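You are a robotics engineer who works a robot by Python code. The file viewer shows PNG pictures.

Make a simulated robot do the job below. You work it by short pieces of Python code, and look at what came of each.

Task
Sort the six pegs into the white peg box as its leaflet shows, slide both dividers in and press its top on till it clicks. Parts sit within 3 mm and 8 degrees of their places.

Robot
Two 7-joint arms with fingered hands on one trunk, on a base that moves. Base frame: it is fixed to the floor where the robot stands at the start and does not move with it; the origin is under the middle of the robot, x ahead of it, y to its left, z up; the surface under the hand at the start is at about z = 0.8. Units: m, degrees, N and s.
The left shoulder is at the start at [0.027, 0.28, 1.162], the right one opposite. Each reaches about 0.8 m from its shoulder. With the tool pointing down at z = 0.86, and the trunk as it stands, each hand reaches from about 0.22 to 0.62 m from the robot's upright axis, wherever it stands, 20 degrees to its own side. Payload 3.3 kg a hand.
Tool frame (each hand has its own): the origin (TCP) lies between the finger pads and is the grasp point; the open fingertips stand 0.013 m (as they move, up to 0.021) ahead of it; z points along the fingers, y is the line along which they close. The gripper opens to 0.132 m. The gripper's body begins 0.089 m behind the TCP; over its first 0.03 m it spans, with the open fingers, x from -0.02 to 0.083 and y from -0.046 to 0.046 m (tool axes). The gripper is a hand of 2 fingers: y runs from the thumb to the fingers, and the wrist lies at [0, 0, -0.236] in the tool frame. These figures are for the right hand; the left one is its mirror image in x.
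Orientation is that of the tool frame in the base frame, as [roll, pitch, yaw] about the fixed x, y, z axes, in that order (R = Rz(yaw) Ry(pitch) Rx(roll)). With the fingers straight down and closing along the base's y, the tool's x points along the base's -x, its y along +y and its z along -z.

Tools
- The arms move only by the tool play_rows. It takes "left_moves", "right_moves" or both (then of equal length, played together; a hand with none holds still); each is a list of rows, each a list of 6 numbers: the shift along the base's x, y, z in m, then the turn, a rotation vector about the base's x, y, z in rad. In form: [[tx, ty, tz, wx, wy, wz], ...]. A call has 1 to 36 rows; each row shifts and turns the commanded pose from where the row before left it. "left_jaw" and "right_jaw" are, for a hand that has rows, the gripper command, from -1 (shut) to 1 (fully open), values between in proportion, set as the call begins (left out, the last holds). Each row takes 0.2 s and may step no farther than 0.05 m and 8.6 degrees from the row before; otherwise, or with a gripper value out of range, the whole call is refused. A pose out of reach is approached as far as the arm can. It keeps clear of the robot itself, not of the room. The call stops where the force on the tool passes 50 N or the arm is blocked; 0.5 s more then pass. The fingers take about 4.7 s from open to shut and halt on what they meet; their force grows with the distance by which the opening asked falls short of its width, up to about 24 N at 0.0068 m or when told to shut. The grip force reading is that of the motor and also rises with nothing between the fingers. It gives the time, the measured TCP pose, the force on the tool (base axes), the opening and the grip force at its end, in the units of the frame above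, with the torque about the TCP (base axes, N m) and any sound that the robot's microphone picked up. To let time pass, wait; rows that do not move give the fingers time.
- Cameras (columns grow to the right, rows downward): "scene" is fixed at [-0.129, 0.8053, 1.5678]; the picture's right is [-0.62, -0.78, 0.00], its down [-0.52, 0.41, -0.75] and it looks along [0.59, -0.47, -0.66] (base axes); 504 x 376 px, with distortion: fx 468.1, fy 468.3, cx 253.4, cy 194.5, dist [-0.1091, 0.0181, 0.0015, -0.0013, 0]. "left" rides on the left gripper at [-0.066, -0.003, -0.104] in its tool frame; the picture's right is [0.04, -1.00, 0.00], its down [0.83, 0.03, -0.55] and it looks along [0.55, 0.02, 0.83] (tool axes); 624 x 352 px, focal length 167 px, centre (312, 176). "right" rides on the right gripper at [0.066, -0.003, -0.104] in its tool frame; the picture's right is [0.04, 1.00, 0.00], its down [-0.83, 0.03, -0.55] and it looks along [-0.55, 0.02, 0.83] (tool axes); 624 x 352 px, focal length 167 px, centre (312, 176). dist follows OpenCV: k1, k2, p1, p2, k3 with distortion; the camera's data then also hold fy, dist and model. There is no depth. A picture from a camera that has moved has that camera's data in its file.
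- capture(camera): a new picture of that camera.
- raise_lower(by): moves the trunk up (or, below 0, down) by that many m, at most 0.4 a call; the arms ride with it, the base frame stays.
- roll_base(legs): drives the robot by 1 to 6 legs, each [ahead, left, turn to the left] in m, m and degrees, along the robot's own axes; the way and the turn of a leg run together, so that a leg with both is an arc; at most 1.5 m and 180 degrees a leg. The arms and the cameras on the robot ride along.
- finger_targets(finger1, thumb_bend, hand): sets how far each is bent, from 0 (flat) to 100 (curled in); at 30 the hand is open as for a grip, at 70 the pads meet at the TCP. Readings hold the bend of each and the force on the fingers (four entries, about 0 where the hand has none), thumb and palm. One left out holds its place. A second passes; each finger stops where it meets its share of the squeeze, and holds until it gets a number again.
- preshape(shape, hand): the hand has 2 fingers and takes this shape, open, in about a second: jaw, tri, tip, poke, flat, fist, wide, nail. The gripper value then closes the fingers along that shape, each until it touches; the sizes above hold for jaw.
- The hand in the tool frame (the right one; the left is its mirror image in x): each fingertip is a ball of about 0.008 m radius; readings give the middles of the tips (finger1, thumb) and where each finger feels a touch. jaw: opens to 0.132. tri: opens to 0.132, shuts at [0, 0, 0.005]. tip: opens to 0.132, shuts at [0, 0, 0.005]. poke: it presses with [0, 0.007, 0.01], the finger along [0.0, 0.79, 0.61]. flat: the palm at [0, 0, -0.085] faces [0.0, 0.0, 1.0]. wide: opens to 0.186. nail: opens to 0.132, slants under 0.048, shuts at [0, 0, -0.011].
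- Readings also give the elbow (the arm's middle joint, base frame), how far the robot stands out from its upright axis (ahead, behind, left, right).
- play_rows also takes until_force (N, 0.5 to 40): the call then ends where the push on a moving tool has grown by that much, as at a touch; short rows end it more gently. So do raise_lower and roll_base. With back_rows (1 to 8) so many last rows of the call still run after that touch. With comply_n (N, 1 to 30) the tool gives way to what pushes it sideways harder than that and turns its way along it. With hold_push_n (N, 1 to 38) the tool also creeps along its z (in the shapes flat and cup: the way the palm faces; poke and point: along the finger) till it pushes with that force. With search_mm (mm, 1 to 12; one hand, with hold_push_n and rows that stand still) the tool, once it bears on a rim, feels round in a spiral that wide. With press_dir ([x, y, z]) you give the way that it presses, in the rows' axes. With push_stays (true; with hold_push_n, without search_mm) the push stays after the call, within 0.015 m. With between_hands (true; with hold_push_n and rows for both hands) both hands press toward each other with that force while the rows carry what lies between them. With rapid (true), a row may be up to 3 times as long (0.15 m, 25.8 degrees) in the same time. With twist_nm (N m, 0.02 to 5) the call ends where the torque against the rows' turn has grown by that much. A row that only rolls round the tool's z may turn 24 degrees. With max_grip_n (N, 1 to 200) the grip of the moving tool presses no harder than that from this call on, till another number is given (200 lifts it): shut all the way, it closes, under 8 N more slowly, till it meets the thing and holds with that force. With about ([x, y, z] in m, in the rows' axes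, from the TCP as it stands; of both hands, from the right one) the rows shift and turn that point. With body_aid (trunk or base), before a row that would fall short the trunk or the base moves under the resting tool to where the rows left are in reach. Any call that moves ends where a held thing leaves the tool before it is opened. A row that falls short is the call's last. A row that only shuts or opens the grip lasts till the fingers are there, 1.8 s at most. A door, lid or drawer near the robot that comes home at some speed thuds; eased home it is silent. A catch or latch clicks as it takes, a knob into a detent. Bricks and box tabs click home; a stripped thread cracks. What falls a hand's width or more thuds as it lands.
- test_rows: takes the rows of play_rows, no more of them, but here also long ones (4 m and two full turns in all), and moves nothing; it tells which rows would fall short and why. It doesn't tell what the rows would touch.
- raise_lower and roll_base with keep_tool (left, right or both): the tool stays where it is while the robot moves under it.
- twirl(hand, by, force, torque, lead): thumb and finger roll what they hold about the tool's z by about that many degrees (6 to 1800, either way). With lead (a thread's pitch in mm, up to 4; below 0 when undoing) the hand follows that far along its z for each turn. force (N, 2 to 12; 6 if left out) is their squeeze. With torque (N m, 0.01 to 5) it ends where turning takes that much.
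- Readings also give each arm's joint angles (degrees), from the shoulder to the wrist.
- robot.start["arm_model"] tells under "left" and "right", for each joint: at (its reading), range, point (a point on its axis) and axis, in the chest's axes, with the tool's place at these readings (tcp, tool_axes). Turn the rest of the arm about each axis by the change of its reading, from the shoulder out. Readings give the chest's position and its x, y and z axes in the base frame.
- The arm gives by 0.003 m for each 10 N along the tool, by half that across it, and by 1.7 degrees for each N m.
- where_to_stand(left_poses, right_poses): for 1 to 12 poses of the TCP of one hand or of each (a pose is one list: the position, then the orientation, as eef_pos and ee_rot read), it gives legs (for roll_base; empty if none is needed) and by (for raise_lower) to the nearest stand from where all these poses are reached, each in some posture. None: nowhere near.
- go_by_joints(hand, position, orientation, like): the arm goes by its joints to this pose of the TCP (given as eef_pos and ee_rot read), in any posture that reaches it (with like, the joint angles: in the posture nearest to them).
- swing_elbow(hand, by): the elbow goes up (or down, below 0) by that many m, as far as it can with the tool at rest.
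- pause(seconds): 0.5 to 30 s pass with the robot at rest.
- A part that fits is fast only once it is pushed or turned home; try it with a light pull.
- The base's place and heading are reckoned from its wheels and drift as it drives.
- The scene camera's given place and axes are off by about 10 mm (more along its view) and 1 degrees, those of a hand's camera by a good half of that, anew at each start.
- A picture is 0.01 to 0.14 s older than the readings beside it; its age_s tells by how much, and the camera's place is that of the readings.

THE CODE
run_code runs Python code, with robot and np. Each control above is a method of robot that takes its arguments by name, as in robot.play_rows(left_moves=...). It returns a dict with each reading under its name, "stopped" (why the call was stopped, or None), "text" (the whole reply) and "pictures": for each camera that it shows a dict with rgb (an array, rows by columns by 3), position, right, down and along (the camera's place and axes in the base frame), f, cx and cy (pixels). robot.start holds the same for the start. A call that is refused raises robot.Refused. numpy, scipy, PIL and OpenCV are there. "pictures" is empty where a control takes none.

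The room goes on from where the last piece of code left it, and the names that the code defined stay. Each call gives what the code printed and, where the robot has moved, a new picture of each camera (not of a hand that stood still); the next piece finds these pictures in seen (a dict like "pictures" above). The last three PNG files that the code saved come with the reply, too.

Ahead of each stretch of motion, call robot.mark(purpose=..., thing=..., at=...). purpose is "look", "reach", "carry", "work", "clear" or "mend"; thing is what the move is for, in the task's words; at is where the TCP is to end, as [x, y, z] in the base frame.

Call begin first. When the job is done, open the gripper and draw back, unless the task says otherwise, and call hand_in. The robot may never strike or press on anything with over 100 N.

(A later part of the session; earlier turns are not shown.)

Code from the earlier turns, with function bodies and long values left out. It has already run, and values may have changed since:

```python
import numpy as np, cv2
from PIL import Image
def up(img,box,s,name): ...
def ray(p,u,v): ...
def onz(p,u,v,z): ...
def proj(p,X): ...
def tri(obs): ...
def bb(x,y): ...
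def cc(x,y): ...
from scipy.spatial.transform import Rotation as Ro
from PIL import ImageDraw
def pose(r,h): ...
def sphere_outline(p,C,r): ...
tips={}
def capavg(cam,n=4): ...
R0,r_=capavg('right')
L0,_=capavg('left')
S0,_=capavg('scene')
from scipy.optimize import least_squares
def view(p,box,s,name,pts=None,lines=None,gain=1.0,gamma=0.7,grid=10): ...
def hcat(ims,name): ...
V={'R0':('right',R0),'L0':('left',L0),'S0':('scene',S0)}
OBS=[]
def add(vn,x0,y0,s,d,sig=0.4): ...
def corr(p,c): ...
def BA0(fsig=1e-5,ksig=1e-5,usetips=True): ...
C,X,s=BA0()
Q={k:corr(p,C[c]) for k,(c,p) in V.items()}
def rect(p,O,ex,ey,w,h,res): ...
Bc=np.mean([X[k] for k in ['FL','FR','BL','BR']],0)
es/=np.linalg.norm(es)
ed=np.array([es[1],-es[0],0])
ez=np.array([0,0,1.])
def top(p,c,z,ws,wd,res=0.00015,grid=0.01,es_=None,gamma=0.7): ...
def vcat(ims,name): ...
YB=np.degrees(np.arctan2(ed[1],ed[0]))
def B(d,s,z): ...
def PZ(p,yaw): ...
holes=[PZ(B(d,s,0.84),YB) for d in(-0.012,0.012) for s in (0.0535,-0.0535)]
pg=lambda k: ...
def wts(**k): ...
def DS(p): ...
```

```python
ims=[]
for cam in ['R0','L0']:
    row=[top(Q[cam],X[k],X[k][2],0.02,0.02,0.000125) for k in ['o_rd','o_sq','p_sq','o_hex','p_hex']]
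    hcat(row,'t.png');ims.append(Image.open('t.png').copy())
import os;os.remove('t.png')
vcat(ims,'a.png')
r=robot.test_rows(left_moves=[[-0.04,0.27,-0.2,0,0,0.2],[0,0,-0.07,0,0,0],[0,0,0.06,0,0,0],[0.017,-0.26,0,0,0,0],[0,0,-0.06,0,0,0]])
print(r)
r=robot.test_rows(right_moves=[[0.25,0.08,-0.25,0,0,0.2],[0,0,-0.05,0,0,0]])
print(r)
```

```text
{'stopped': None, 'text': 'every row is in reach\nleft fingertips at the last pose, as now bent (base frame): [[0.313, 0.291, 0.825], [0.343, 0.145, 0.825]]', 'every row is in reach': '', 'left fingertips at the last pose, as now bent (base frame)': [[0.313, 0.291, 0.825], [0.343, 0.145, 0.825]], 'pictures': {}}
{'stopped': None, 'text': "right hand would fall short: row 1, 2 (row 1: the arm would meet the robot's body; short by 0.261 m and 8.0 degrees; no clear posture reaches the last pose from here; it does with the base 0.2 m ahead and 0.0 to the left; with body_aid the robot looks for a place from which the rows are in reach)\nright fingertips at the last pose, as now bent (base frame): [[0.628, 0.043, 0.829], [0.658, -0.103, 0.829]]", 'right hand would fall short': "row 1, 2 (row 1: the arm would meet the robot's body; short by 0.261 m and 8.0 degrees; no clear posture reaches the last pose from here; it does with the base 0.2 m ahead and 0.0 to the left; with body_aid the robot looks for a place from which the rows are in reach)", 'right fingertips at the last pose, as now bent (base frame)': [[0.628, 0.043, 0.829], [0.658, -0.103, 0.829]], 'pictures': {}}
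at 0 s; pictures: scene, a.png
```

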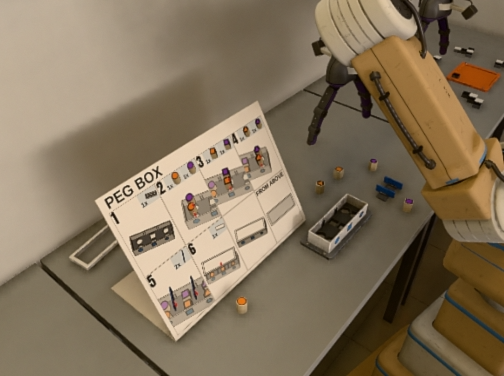

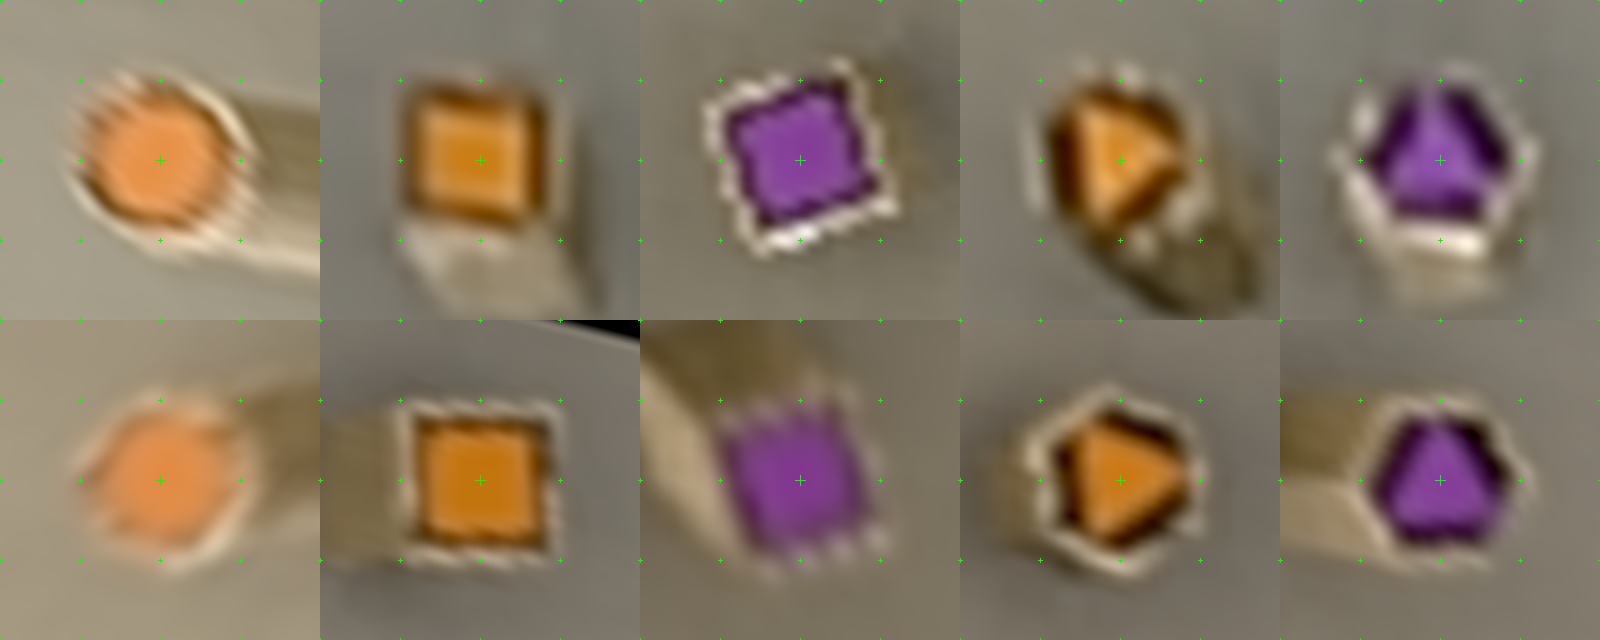

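```python
LOG=[];ST={'last':robot.start}
CMD={h:list(pose(robot.start,h)) for h in ('left','right')}
def RY(yaw): return Ro.from_euler('xyz',[180,0,180+yaw],degrees=True).as_matrix()
def mkrows(p0,R0_,wps,R1,vmax=0.04,wmax=7.0,rad=0.03,nmin=2,rotspan=(0,1)):
    pts=[np.array(p0)]+[np.array(w,float) for w in wps]
    path=[pts[0]]
    for i in range(1,len(pts)-1):
        a,b,c=pts[i-1:i+2];la=np.linalg.norm(b-a);lc=np.linalg.norm(c-b);r=min(rad,la/2,lc/2)
        if r<1e-6: continue
        A=b+(a-b)/la*r;Cc=b+(c-b)/lc*r
        path+=[(1-t)**2*A+2*t*(1-t)*b+t*t*Cc for t in np.linspace(0,1,12)]
    path.append(pts[-1]);path=np.array(path)
    cum=np.r_[0,np.cumsum(np.linalg.norm(np.diff(path,axis=0),axis=1))];Lg=cum[-1]
    rv=Ro.from_matrix(R1@R0_.T).as_rotvec();ang=np.degrees(np.linalg.norm(rv))
    n=int(min(36,max(nmin,np.ceil(1.5*Lg/vmax),np.ceil(1.5*ang/wmax/(rotspan[1]-rotspan[0])))))
    t=np.linspace(0,1,n+1);u=3*t*t-2*t**3
    Pp=np.stack([np.interp(u*Lg,cum,path[:,k]) for k in range(3)],1) if Lg>1e-9 else np.tile(path[0],(n+1,1))
    w=np.clip((u-rotspan[0])/(rotspan[1]-rotspan[0]),0,1)
    return np.hstack([np.diff(Pp,axis=0),np.diff(w)[:,None]*rv]).tolist()
def show(r,h):
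    p,R=pose(r,h)
    print(f"t={r['t']} stop={r['stopped']} pos={p} err_mm={np.round((p-CMD[h][0])*1000,1)} roterr={np.round(np.degrees(Ro.from_matrix(R@CMD[h][1].T).as_rotvec()),2)} F={r[h+'_ft_force']} T={r[h+'_wrist_torque']} w={r[h+'_grip_width']} gf={r[h+'_grip_force']} bend={r[h+'_bend']} ff={r[h+'_finger forces']} tips={r[h+'_fingertips']} q={r[h+'_joint angles']} chest={r['chest position']}")
    for k in r:
        if k not in robot.start: print('   +',k,':',r[k])
def move(h,wps,R1=None,jaw=None,extra=0,vmax=0.04,wmax=7.0,rad=0.03,nmin=2,rotspan=(0,1),test=False,**kw):
    p0,R0_=CMD[h];R1=R0_ if R1 is None else R1
    rows=mkrows(p0,R0_,wps,R1,vmax,wmax,rad,nmin,rotspan)+[[0]*6]*extra
    a={h+'_moves':rows}
    if test: r=robot.test_rows(**a);print(len(rows),r['text'].split('\n')[0]);return r
    if jaw is not None:a[h+'_jaw']=float(jaw)
    r=robot.play_rows(**a,**kw);CMD[h]=[np.array(wps[-1],float),R1]
    ST['last']=r;LOG.append((h,CMD[h][0].copy(),R1.copy(),{k:v for k,v in r.items() if k!='pictures'}));show(r,h)
    if r['stopped'] or 'hold_push_n' in kw or 'comply_n' in kw: CMD[h][0]=pose(r,h)[0]
    return r
def J(w): return w/0.132*2-1
RD={'R0':robot.start,'L0':robot.start};CM={'R0':list(CMD['right']),'L0':list(CMD['left'])}
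def snap(name,cam):
    p,_=capavg(cam,3);V[name]=(cam,p);RD[name]=ST['last']
    if cam!='scene':
        CM[name]=[CMD[cam][0].copy(),CMD[cam][1].copy()]
        t,R=pose(ST['last'],cam);print(name,'cam in tool',R.T@(p['position']-t),R.T@p['right'],R.T@p['along'])
    Q[name]=corr(p,C[cam]);return Q[name]
g=np.array([X['o_rd'][0],X['o_rd'][1],0.885])
robot.mark(purpose='reach',thing='orange round peg',at=[g[0],g[1],0.833])
r=move('left',[g+[0,0,0.06],g],RY(0),jaw=J(0.042),rad=0.06)
q=snap('L1','left')
view(q,(212,76,412,276),5,'a.png',pts=proj(q,X['o_rd']))
```

```text
t=4.0 stop=None pos=[0.3096 0.4753 0.8866] err_mm=[-2.8 -1.8  1.6] roterr=[-0.   0.2  0. ] F=[0.7, -0.1, 0.9] T=[0.01, 0.01, 0.01] w=0.0413 gf=0.0 bend=[58.0, 58.0] ff=[0.0, 0.0, 0.1, 0.0, 0.0, 0.0] tips=[[-0.0002, 0.029, 0.0036], [0.0008, -0.0288, 0.0051]] q=[140.0, 69.8, -143.7, 112.3, -77.3, 10.8, -143.6] chest=[0.0108, 0.0031, 1.1606]
   + left joints allow a turn about the tool's z of : [20.0, -310.0]
L1 cam in tool [-0.0674 -0.0022 -0.1034] [ 0.0394 -0.9992 -0.0008] [0.5513 0.0212 0.8341]
at 4 s; pictures: scene, left, a.png
```

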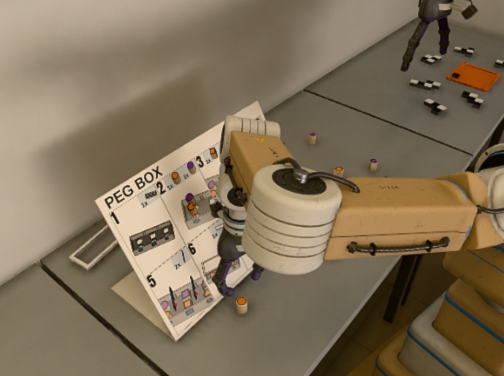

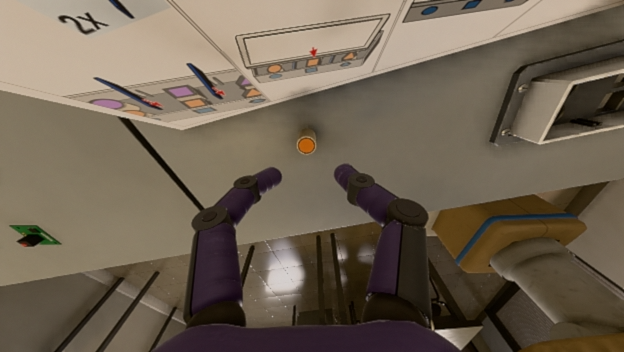

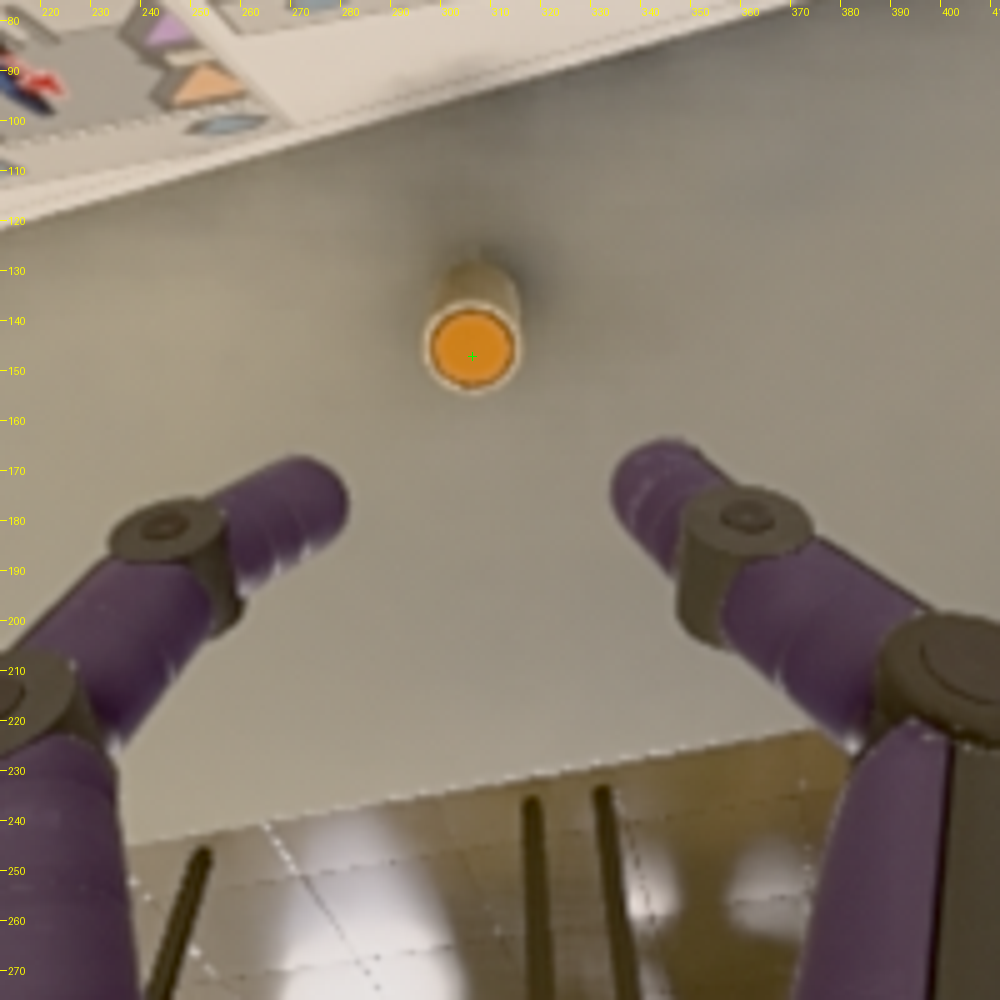

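```python
q=snap('R1','right');print(V['R1'][1]['position'],R0['position'],V['R1'][1]['along'],R0['along'],ST['last']['right_eef_pos'],robot.start['right_eef_pos'])
snap('S1','scene')
print(ST['last']['text'])
def shift(a,b,box):
    x0,y0,x1,y1=box;A=a['rgb'][y0:y1,x0:x1].mean(2).astype(np.float32);Bq=b['rgb'][y0:y1,x0:x1].mean(2).astype(np.float32)
    w=np.eye(2,3,dtype=np.float32);cc_,w=cv2.findTransformECC(A,Bq,w,cv2.MOTION_TRANSLATION,(3,100,1e-6),None,1);return w[:,2]
print(shift(R0,V['R1'][1],(310,35,400,150)), proj(Q['R1'],X['screw'])-proj(Q['R0'],X['screw']))
q=Q['L1']
view(q,(480,30,624,160),9,'a.png',pts=proj(q,np.array([X[k] for k in ['FL','BL','FR','BR']])))
view(q,(160,0,420,140),6,'b.png',pts=proj(q,np.array([X[k] for k in ['lBL']])))
view(Q['S1'],(290,120,390,190),10,'c.png',pts=proj(Q['S1'],np.array([X[k] for k in ['p_rd','p_hex']])))
```

```text
R1 cam in tool [ 0.0649 -0.0033 -0.1061] [ 0.0389  0.9993 -0.0012] [-0.5502  0.0225  0.8347]
[ 0.3289 -0.1108  1.2396] [ 0.3286 -0.1121  1.2369] [ 0.5502  0.0191 -0.8348] [ 0.5513  0.0223 -0.834 ] [0.3938, -0.1079, 1.1335] [0.3941, -0.1083, 1.1331]
t: 4.0
left_eef_pos: [0.3096, 0.4753, 0.8866]
left_ee_rot: [-180.0, -0.2, -180.0]
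left_ft_force: [0.7, -0.1, 0.9]
left_wrist_torque: [0.01, 0.01, 0.01]
left_grip_width: 0.0413
left_grip_force: 0.0
left_shape: jaw
left_bend: [58.0, 58.0]
left_finger forces: [0.0, 0.0, 0.1, 0.0, 0.0, 0.0]
left_fingertips: [[-0.0002, 0.029, 0.0036], [0.0008, -0.0288, 0.0051]]
left_joint angles: [140.0, 69.8, -143.7, 112.3, -77.3, 10.8, -143.6]
left_elbow: [0.1225, 0.5461, 1.2308]
right_eef_pos: [0.3938, -0.1079, 1.1335]
right_ee_rot: [-179.7, 0.0, -179.9]
right_ft_force: [0.2, -0.1, 1.1]
right_wrist_torque: [0.01, 0.01, 0.03]
right_grip_width: 0.1323
right_grip_force: 0.0
right_shape: jaw
right_bend: [30.0, 30.0]
right_finger forces: [0.0, 0.0, 0.0, 0.1, 0.0, 0.0]
right_fingertips: [[0.0003, 0.0747, 0.0048], [0.0001, -0.0739, 0.0047]]
right_joint angles: [146.8, -5.6, -124.2, 67.2, -84.0, 64.2, 58.3]
right_elbow: [0.205, -0.228, 1.3884]
left joints allow a turn about the tool's z of: [20.0, -310.0]
trunk travel left (down, up): [-0.444, 0.317]
robot x, y, heading: [-0.0014, -0.0008, -0.1]
stands out: [0.443, 0.28, 0.623, 0.336]
chest position: [0.0108, 0.0031, 1.1606]
chest axes: [[0.9992, -0.0001, -0.0388], [0.0, 1.0, -0.0021], [0.0388, 0.0021, 0.9992]]
[-0.1258  0.2269] [[-0.1036 -0.0113]]
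at 4 s; pictures: a.png, b.png, c.png
```

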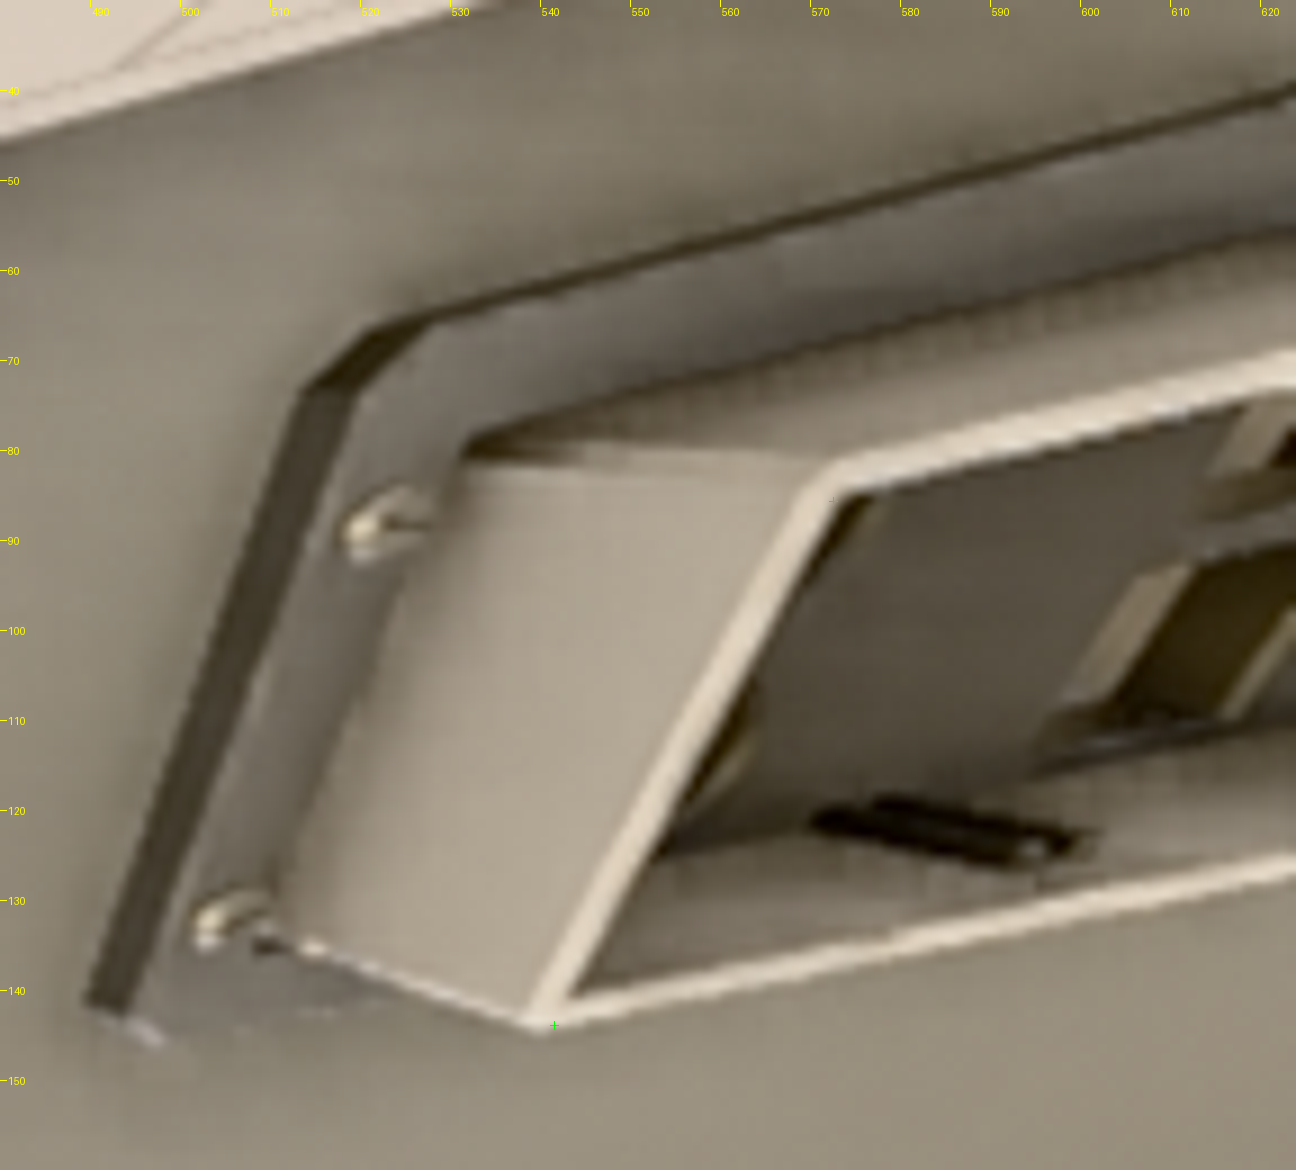

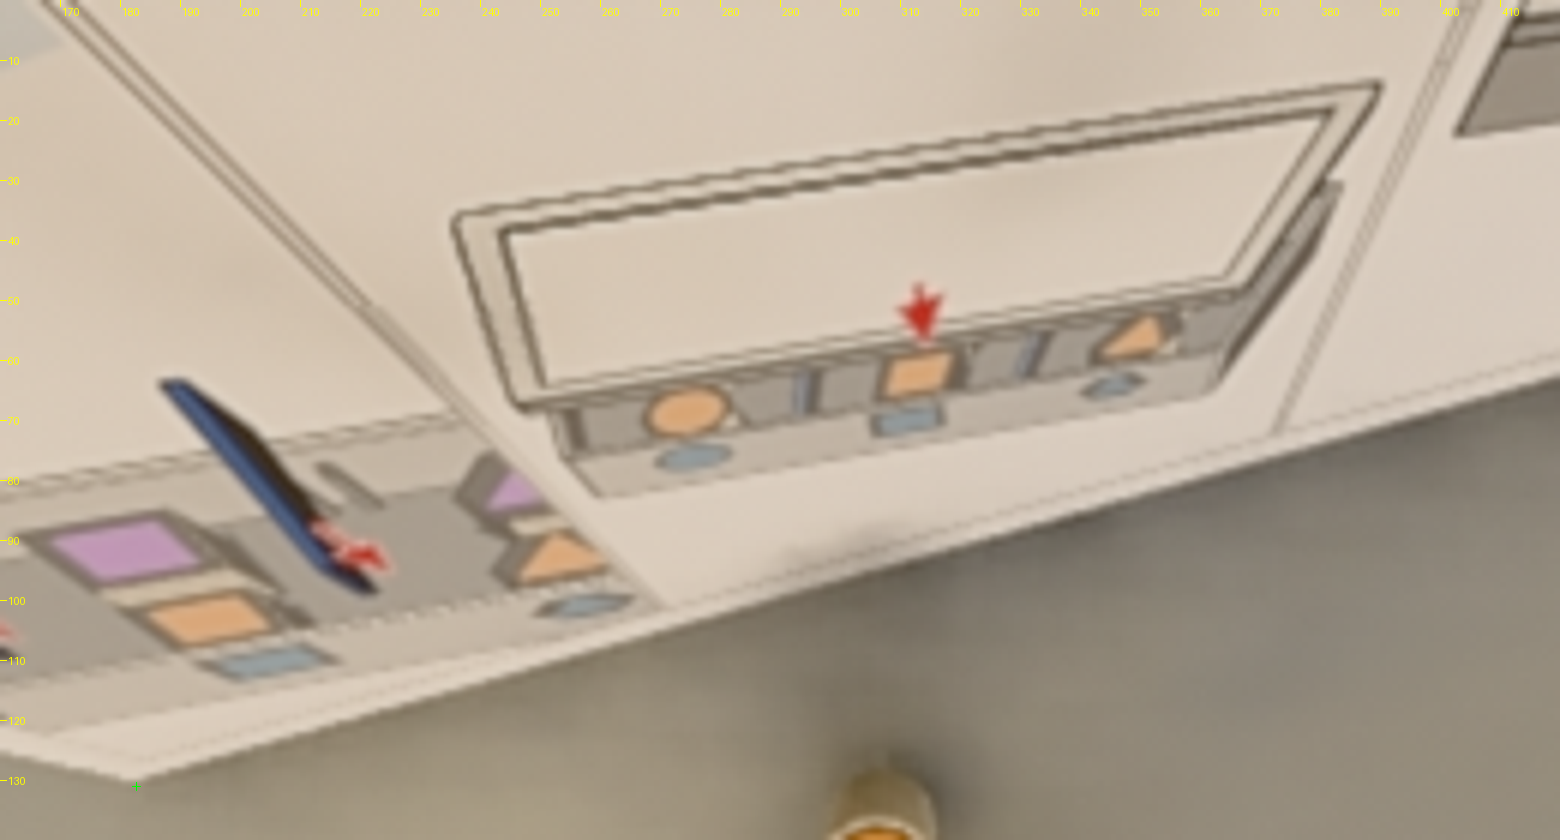

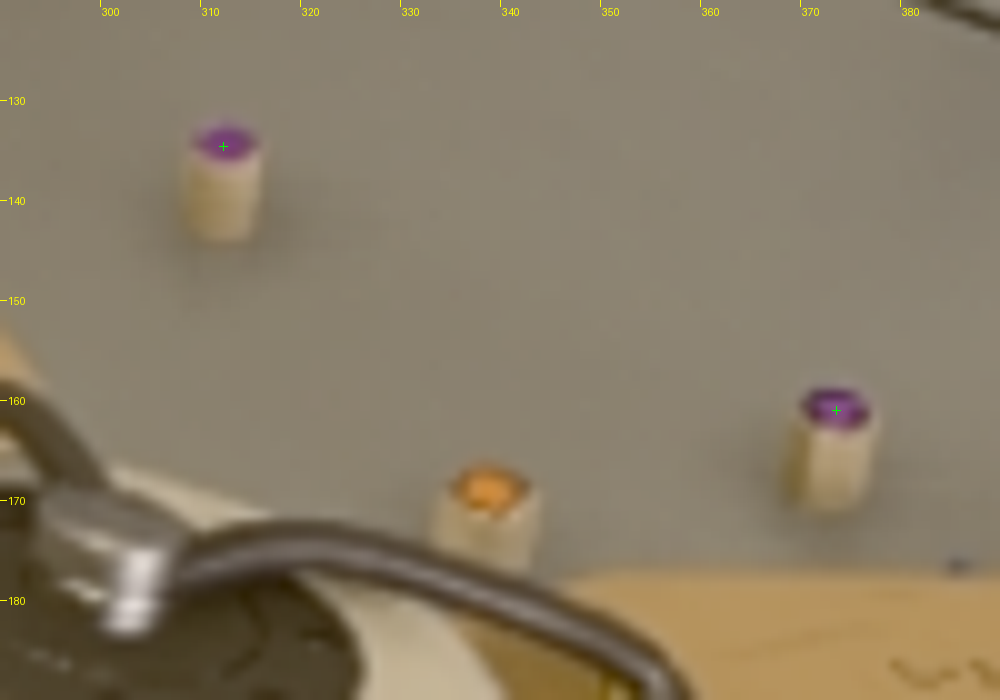

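```python
from scipy.ndimage import map_coordinates,gaussian_filter
def orth(M): U,_,Vt=np.linalg.svd(M);return U@Vt
NOM={'left':(np.array([-0.066,-0.003,-0.104]),orth(np.array([[0.0394,-0.9992,-0.0015],[0.8338,0.0335,-0.551],[0.5507,0.0205,0.8345]]).T)),
     'right':(np.array([0.066,-0.003,-0.104]),orth(np.array([[0.0394,0.9992,0.0],[-0.8338,0.033,-0.551],[-0.5507,0.0217,0.8345]]).T))}
def samp(img,uv): 
    return np.stack([map_coordinates(img[...,c],[uv[...,1]-0.5,uv[...,0]-0.5],order=3,mode='nearest') for c in range(3)],-1)
def edges(img,uv,nrm,w=2.0,pol=0):
    ts=np.arange(-w,w+1e-6,0.1);G=uv[:,None]+ts[None,:,None]*nrm[:,None]
    I=(np.clip(img,0,255)/255)**0.8*255
    g=samp(I,G+0.5*nrm[:,None])-samp(I,G-0.5*nrm[:,None])
    m=np.linalg.norm(g,axis=-1) if pol==0 else pol*g.sum(-1)/1.73
    i=m.argmax(1);ok=(i>0)&(i<len(ts)-1)&(uv[:,0]>3)&(uv[:,0]<img.shape[1]-3)&(uv[:,1]>3)&(uv[:,1]<img.shape[0]-3)
    return uv+ts[i][:,None]*nrm,m.max(1)*ok
def fit_tip(vn,i,a0,a1,r=0.008,w=2.5):
    h=V[vn][0];q=Q[vn];t,R=TP.get(vn,pose(RD[vn],h));c=t+R@np.array(RD[vn][h+'_fingertips'][i])
    o=sphere_outline(q,c,r);c0=proj(q,c)[0];n=o-c0;n/=np.linalg.norm(n,axis=1)[:,None]
    an=np.degrees(np.arctan2(-n[:,1],n[:,0]));k=((an-a0)%360)<((a1-a0)%360);o=o[k];n=n[k];d=np.zeros(2)
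    for it in range(3):
        e,m=edges(q['rgb'],o+d,n,w);ok=m>6
        d=np.linalg.lstsq(n[ok],((e-o)*n).sum(1)[ok],rcond=None)[0]
    d3=np.linalg.lstsq(np.c_[n[ok],np.ones(ok.sum())],((e-o)*n).sum(1)[ok],rcond=None)[0]
    print(vn,i,'tip px',c0+d,'shift',d,'with radius',d3,'n',ok.sum(),'rms',np.std(((e-o-d)*n).sum(1)[ok]))
    return c0+d3[:2]
TP={};TIPOBS=[];STAND={};XW=dict(X);MNT={};SOFF={0:np.zeros(3)}
for vn,arcs in [('L0',[(-20,130),(50,200)]),('R0',[(50,200),(-20,130)]),('L1',[(-50,115),(55,215)])]:
    for i in (0,1): TIPOBS.append((vn,i,fit_tip(vn,i,*arcs[i])))
add('L1',0,0,1,dict(o_rd=(306.6,145.4)),0.25)
add('L1',0,0,1,dict(lBL=(182.7,130),BL=(480+828/9,30+476/9),FL=(480+548/9,30+1012/9)),0.6)
add('S0',0,0,1,dict(p_rd=(312.6,134.2)))
def camfrom(p,t,R,h,c):
    q=dict(p);M=R@NOM[h][1];q['position']=t+R@NOM[h][0]+M@c[:3];q['right'],q['down'],q['along']=(M@Ro.from_rotvec(c[3:6]).as_matrix()).T;q['dist']=None;return q
def prior(vn):
    h,p=V[vn];t,R=pose(RD[vn],h)
    R2=orth(np.array([p['right'],p['down'],p['along']]).T)@NOM[h][1].T
    Rm=orth(R+R2);t2=np.array(p['position'])-Rm@NOM[h][0]
    return 0.7*t+0.3*t2,Rm
PIV=np.array([0.353,0.167,0])
def o2w(t,R,so):
    Z=Ro.from_rotvec([0,0,so[2]]).as_matrix();return Z@(t-PIV)+PIV+[so[0],so[1],0],Z@R
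ZG=[['p_sq','p_hex','o_sq','o_hex','o_rd','p_rd'],['FL','FR','BL','BR'],['d1f','d1b','d2f','d2b'],['lBR','lBL']]
def BA(verbose=True):
    names=sorted({o[1] for o in OBS});hv=sorted({o[0] for o in OBS if V[o[0]][0]!='scene'})
    sts=sorted({STAND.get(v,0) for v in hv}-{0});cams=['left','right','scene']
    for n in names:
        if n not in XW: XW[n]=tri([(Q[o[0]],o[2],o[3]) for o in OBS if o[1]==n])[0]
    PR={v:prior(v) for v in hv};by={}
    for o in OBS: by.setdefault(o[0],[]).append(o)
    n1=18+6*len(hv);n2=n1+3*len(sts)
    def un(x):
        Cc={c:x[6*i:6*i+6] for i,c in enumerate(cams)};D=dict(zip(hv,x[18:n1].reshape(-1,6)))
        So=dict(zip(sts,x[n1:n2].reshape(-1,3)));So[0]=np.zeros(3);Xx=dict(zip(names,x[n2:].reshape(-1,3)));T={};Qq={}
        for v in by:
            h,p=V[v]
            if h=='scene':Qq[v]=corr(p,Cc[h]);continue
            T[v]=o2w(PR[v][0]+D[v][:3],Ro.from_rotvec(D[v][3:]).as_matrix()@PR[v][1],So[STAND.get(v,0)]);Qq[v]=camfrom(p,*T[v],h,Cc[h])
        return Cc,D,So,Xx,T,Qq
    def f(x):
        Cc,D,So,Xx,T,Qq=un(x);r=[]
        for v,ob in by.items(): r.append(((proj(Qq[v],np.array([Xx[o[1]] for o in ob]))-[o[2:4] for o in ob])/np.array([[o[4]] for o in ob])).ravel())
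        for c in cams:
            s=1 if c=='scene' else 0.6
            r+=[Cc[c][:3]/(np.array([0.007,0.007,0.014])*s),Cc[c][3:6]/(0.012*s)]
        for v in hv:r+=[D[v][:3]/0.0006,D[v][3:]/0.0016]
        for s_ in sts:r+=[So[s_]/[0.01,0.01,0.02]]
        for g in ZG:
            z=np.array([Xx[k][2] for k in g]);r.append((z-z.mean())/0.0002)
        for T_,uv in [(tips['left'][0],(311.7,140)),(tips['left'][1],(366.3,114)),(tips['right'][1],(443,51))]: r.append(proj(Qq['S0'],T_)[0]-uv)
        for v,i,uv in TIPOBS:
            h=V[v][0];r.append((proj(camfrom(V[v][1],np.zeros(3),np.eye(3),h,Cc[h]),np.array(RD[v][h+'_fingertips'][i])*[0,1,1])[0]-uv)/0.6)
        return np.concatenate(r)
    x0=np.r_[np.ravel([C[c][:6] for c in cams]),np.zeros(6*len(hv)),np.ravel([SOFF.get(s_,np.zeros(3)) for s_ in sts]),np.ravel([XW[n] for n in names])]
    s=least_squares(f,x0,x_scale=0.001,loss='soft_l1',f_scale=2.0,max_nfev=15)
    Cc,D,So,Xx,T,Qq=un(s.x);C.update(Cc);XW.update(Xx);TP.update(T);Q.update(Qq);SOFF.update(So)
    if verbose:
        print('chi2',round(2*s.cost,1),'dof',len(s.fun)-len(s.x))
        for c in cams:print(c,np.round(C[c][:3]*1000,2),np.round(np.degrees(C[c][3:6]),2))
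        print({v:np.round(D[v][:3]*1000,1).tolist() for v in hv[-8:]},So)
        print({k:np.round(v,4).tolist() for k,v in Xx.items()});print('tip res',np.round(s.fun[-2*len(TIPOBS):],1))
    return s
s=BA()
def circ(c,r,z,n=48): t=np.linspace(0,2*np.pi,n+1);return np.c_[c[0]+r*np.cos(t),c[1]+r*np.sin(t),np.full(n+1,z)]
q=Q['L1'];c=XW['o_rd']
hcat([view(q,(290,120,325,160),20,None,grid=5),view(q,(290,120,325,160),20,None,grid=5,lines=[proj(q,circ(c,0.0105,c[2]-0.0005)),proj(q,circ(c,0.0105,c[2]-0.027))])],'a.png')
```

```text
L0 0 tip px [215.8563 179.9075] shift [0.7702 1.1773] with radius [ 1.1031  0.7635 -0.4336] n 17 rms 0.1954122175986446
L0 1 tip px [401.2514 172.2243] shift [-1.2329  0.1022] with radius [-1.1303  0.2463  0.1395] n 17 rms 0.17059470098616508
R0 0 tip px [402.8645 174.8202] shift [-1.4453  0.3273] with radius [-1.4074  0.3785  0.0505] n 17 rms 0.10077485929298231
R0 1 tip px [224.3804 169.0593] shift [ 1.3455 -0.3501] with radius [0.8175 0.4656 0.7771] n 16 rms 0.2705169130896515
L1 0 tip px [271.544  177.2559] shift [ 0.3012 -2.891 ] with radius [ 0.6228 -3.0904 -0.2992] n 19 rms 0.16441148559624447
L1 1 tip px [344.2901 173.8917] shift [ 0.9609 -3.5549] with radius [ 1.6663 -2.7517  0.8405] n 18 rms 0.2906291568640643
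chi2 39.2 dof 89
left [ 1.49 -4.47 -7.  ] [0.07 0.51 0.3 ]
right [ -0.32  -0.93 -11.49] [ 0.35 -0.3   0.22]
scene [1.7  0.78 5.2 ] [0.46 0.29 0.03]
{'L0': [-0.0, -0.0, -0.2], 'L1': [-0.1, 0.1, 0.2], 'R0': [0.1, -0.1, -0.0]} {0: array([0., 0., 0.])}
{'BL': [0.3625, 0.2523, 0.8367], 'BR': [0.3969, 0.0935, 0.8367], 'FL': [0.3097, 0.2406, 0.8367], 'FR': [0.3434, 0.0821, 0.8367], 'd1b': [0.3855, -0.0077, 0.822], 'd1f': [0.3361, -0.0186, 0.822], 'd2b': [0.3943, -0.0515, 0.822], 'd2f': [0.3452, -0.0617, 0.822], 'gapB': [0.9032, -0.2405, 0.7955], 'lBL': [0.3277, 0.6186, 0.8038], 'lBR': [0.4168, 0.207, 0.8037], 'lTR': [0.563, 0.2386, 1.0662], 'o_hex': [0.4733, 0.1064, 0.8273], 'o_rd': [0.3126, 0.4774, 0.8273], 'o_sq': [0.485, 0.0272, 0.8273], 'p_hex': [0.452, -0.0725, 0.8273], 'p_rd': [0.645, -0.0321, 0.8273], 'p_sq': [0.2911, -0.0147, 0.8273], 'screw': [0.3636, -0.0342, 0.8034]}
tip res [ 0.7 -0.4  1.6 -0.3  0.2  0.2 -0.1 -0.3 -0.4  1.6 -1.9 -0.9]
at 4 s; pictures: a.png
```

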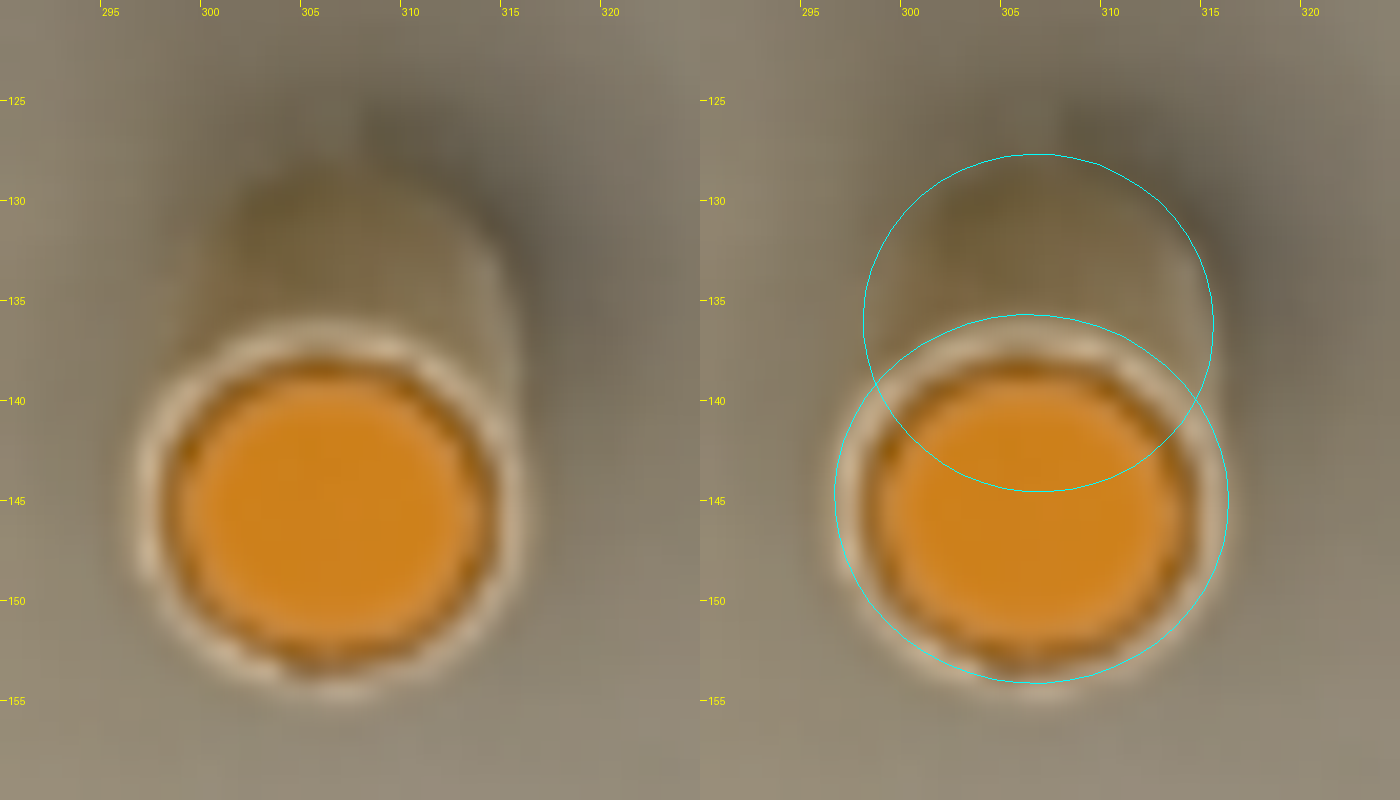

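```python
CMD['left'][0]=TP['L1'][0].copy();print(TP['L1'])
g=np.array([c[0],c[1],0.8280])
r=move('left',[g+[0,0,0.02],g],jaw=J(0.032),vmax=0.016)
q=snap('L2','left')
view(q,(262,126,362,226),10,'a.png',pts=proj(q,XW['o_rd']))
view(q,(490,60,624,260),6,'b.png',pts=proj(q,np.array([XW[k] for k in ['FL','BL']])))
view(q,(90,100,200,180),8,'c.png',pts=proj(q,np.array([XW[k] for k in ['lBL']])))
```

```text
(array([0.3099, 0.4757, 0.8866]), array([[-1.    ,  0.0003, -0.0038],
       [ 0.0003,  1.    ,  0.0004],
       [ 0.0038,  0.0004, -1.    ]]))
t=5.6 stop=None pos=[0.3129 0.4774 0.827 ] err_mm=[ 0.3 -0.  -1. ] roterr=[-0.   0.2  0. ] F=[-0.1, 0.4, 0.5] T=[-0.02, 0.0, 0.0] w=0.0316 gf=0.1 bend=[61.0, 60.0] ff=[0.0, 0.1, 0.0, 0.0, 0.1, 0.0] tips=[[-0.0001, 0.0233, 0.005], [-0.0002, -0.0244, 0.0051]] q=[121.5, 71.6, -135.0, 108.6, -71.3, 3.2, -146.1] chest=[0.012, 0.0033, 1.1613]
   + left joints allow a turn about the tool's z of : [20.0, -320.0]
L2 cam in tool [-0.0656 -0.0012 -0.1051] [ 0.041  -0.9992 -0.001 ] [0.553  0.0219 0.8328]
at 6 s; pictures: scene, left, a.png, b.png, c.png
```

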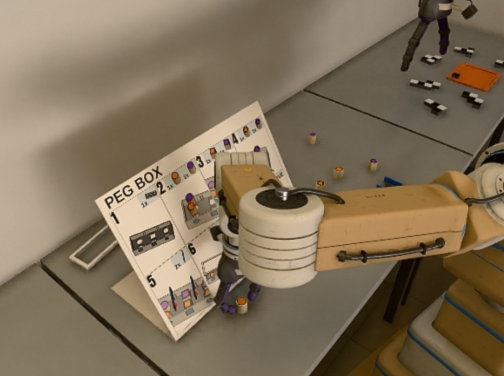

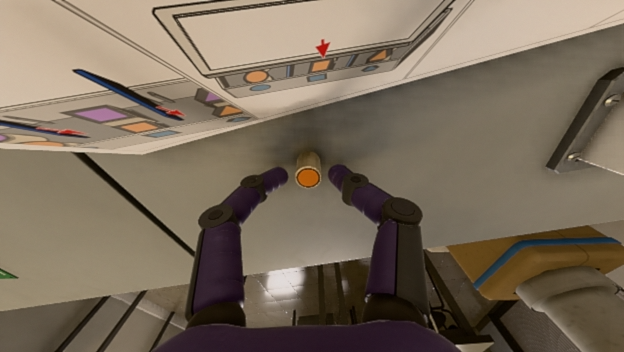

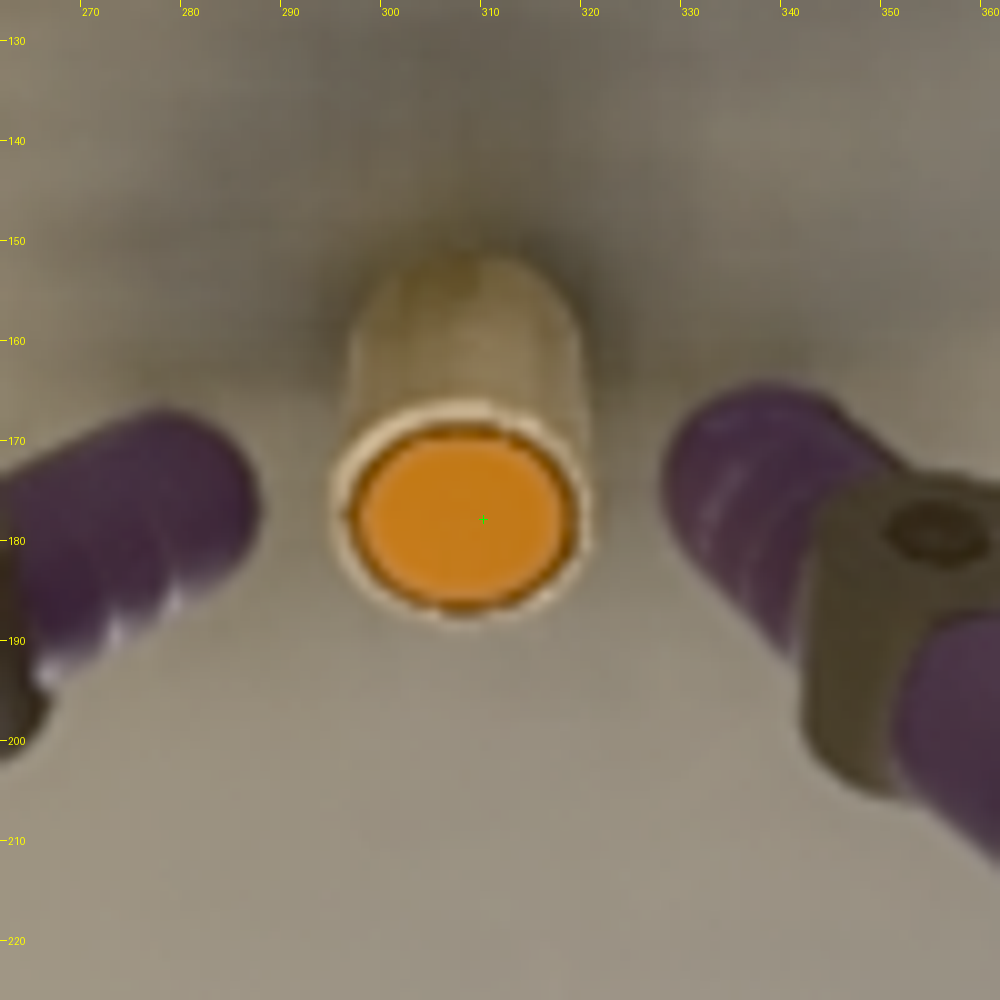

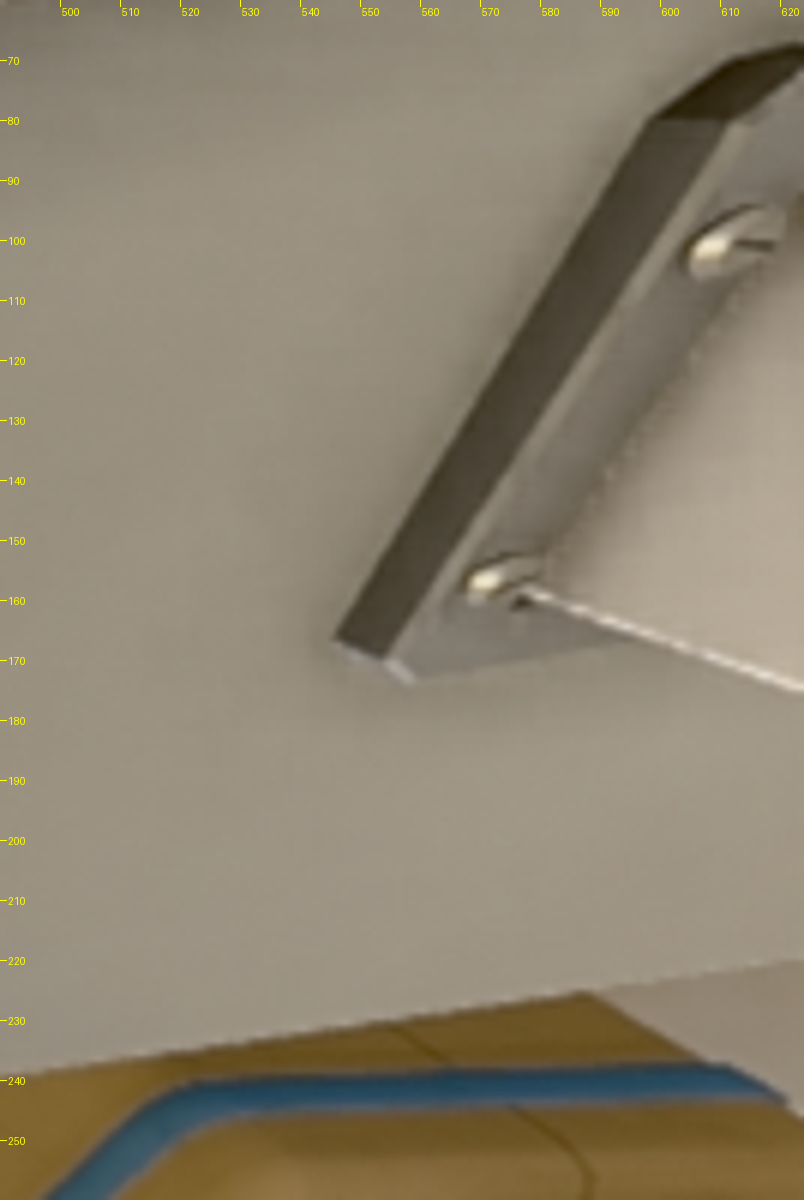

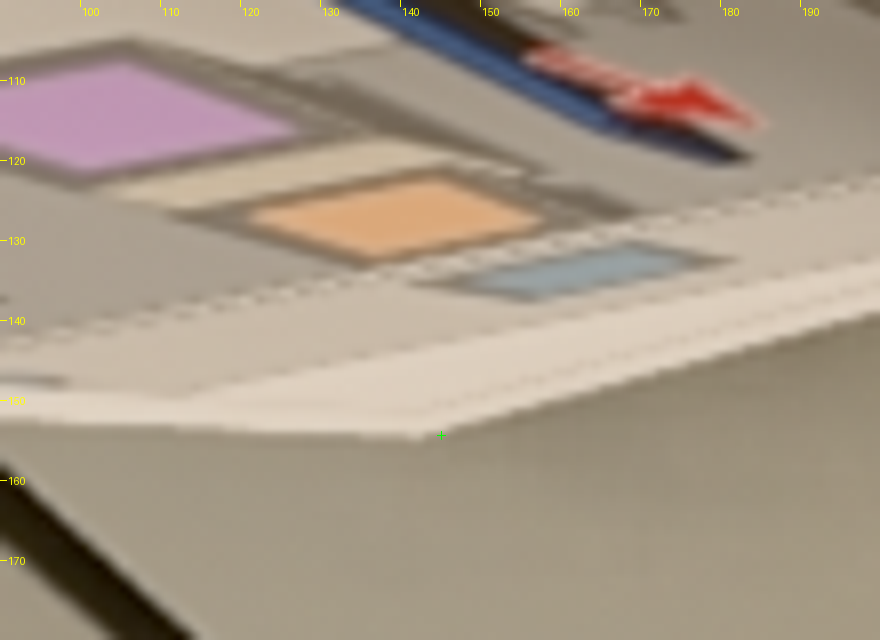

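```python
def snap(name,cam,stand=None):
    p,_=capavg(cam,3);V[name]=(cam,p);RD[name]=ST['last'];STAND[name]=ST.get('stand',0)
    if cam=='scene': Q[name]=corr(p,C[cam]);return Q[name]
    CM[name]=[CMD[cam][0].copy(),CMD[cam][1].copy()]
    TP[name]=o2w(*prior(name),SOFF.get(STAND[name],np.zeros(3)));Q[name]=camfrom(p,*TP[name],cam,C[cam]);return Q[name]
q=snap('L2','left')
add('L2',0,0,1,dict(o_rd=(308.2,178.1)),0.25)
add('L2',0,0,1,dict(lBL=(142.5,155),plFL=(490+334/6,60+638/6),plBL=(490+648/6,60+118/6)),0.5)
add('L1',480,30,9,dict(plFL=(84,1000),plBL=(300,393)),0.5)
for i,a in enumerate([(-50,115),(55,215)]): TIPOBS.append(('L2',i,fit_tip('L2',i,*a)))
s=BA()
t,R=TP['L2'];print('peg top in tool',R.T@(XW['o_rd']-t))
r=move('left',[CMD['left'][0]],jaw=-1,nmin=1,max_grip_n=8)
q=snap('L3','left')
view(q,(262,126,362,226),10,'a.png',pts=proj(q,XW['o_rd']))
```

```text
L2 0 tip px [278.0202 176.928 ] shift [-0.9696  0.269 ] with radius [-0.5402  0.0078 -0.3967] n 19 rms 0.15781933185827995
L2 1 tip px [338.1529 174.3551] shift [-0.2284  0.1857] with radius [0.1341 0.5981 0.4315] n 18 rms 0.1843615083469266
chi2 41.9 dof 99
left [ 1.63 -4.31 -6.85] [0.15 0.48 0.3 ]
right [ -0.25  -0.98 -11.47] [ 0.33 -0.33  0.22]
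scene [1.92 0.9  4.89] [0.47 0.26 0.05]
{'L0': [-0.1, -0.0, -0.2], 'L1': [0.2, 0.2, 0.1], 'L2': [-0.3, -0.1, 0.1], 'R0': [0.1, -0.1, -0.0]} {0: array([0., 0., 0.])}
{'BL': [0.3628, 0.2523, 0.8364], 'BR': [0.3971, 0.0935, 0.8364], 'FL': [0.31, 0.2406, 0.8363], 'FR': [0.3436, 0.0821, 0.8363], 'd1b': [0.3858, -0.0078, 0.8216], 'd1f': [0.3363, -0.0187, 0.8216], 'd2b': [0.3946, -0.0516, 0.8216], 'd2f': [0.3454, -0.0618, 0.8216], 'gapB': [0.9042, -0.241, 0.795], 'lBL': [0.328, 0.6189, 0.8036], 'lBR': [0.4171, 0.207, 0.8035], 'lTR': [0.5632, 0.2386, 1.0661], 'o_hex': [0.4736, 0.1063, 0.8269], 'o_rd': [0.3129, 0.4776, 0.8268], 'o_sq': [0.4853, 0.0271, 0.8269], 'p_hex': [0.4523, -0.0726, 0.8269], 'p_rd': [0.6456, -0.0323, 0.8269], 'p_sq': [0.2913, -0.0147, 0.8269], 'plBL': [0.369, 0.2666, 0.7985], 'plFL': [0.2966, 0.2516, 0.7987], 'screw': [0.3639, -0.0342, 0.8029]}
tip res [ 0.5 -0.3  1.7 -0.3  0.3  0.1 -0.1 -0.3 -0.6  1.7 -1.9 -0.8  0.8  0.2
 -0.3 -0.6]
peg top in tool [-0.0005 -0.0003  0.0007]
t=7.1 stop=None pos=[0.3134 0.4775 0.8271] err_mm=[ 0.8  0.1 -0.9] roterr=[-0.   0.2  0. ] F=[0.1, -0.7, -0.1] T=[0.01, -0.01, 0.01] w=0.0161 gf=8.2 bend=[65.0, 65.0] ff=[7.2, 0.1, 0.0, 0.0, 7.1, 0.1] tips=[[-0.0004, 0.0164, 0.005], [-0.0007, -0.0159, 0.0043]] q=[121.5, 71.6, -135.0, 108.5, -71.3, 3.2, -146.1] chest=[0.012, 0.0033, 1.1613]
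   + left_mean force : [-0.04, -0.04, 0.28]
   + left_touch : [[0.0003, 0.0096, 0.005], [0.0006, -0.0098, 0.0036]]
   + right_mean force : [-0.15, 0.0, 0.03]
   + left joints allow a turn about the tool's z of : [20.0, -320.0]
at 7 s; pictures: scene, left, a.png
```

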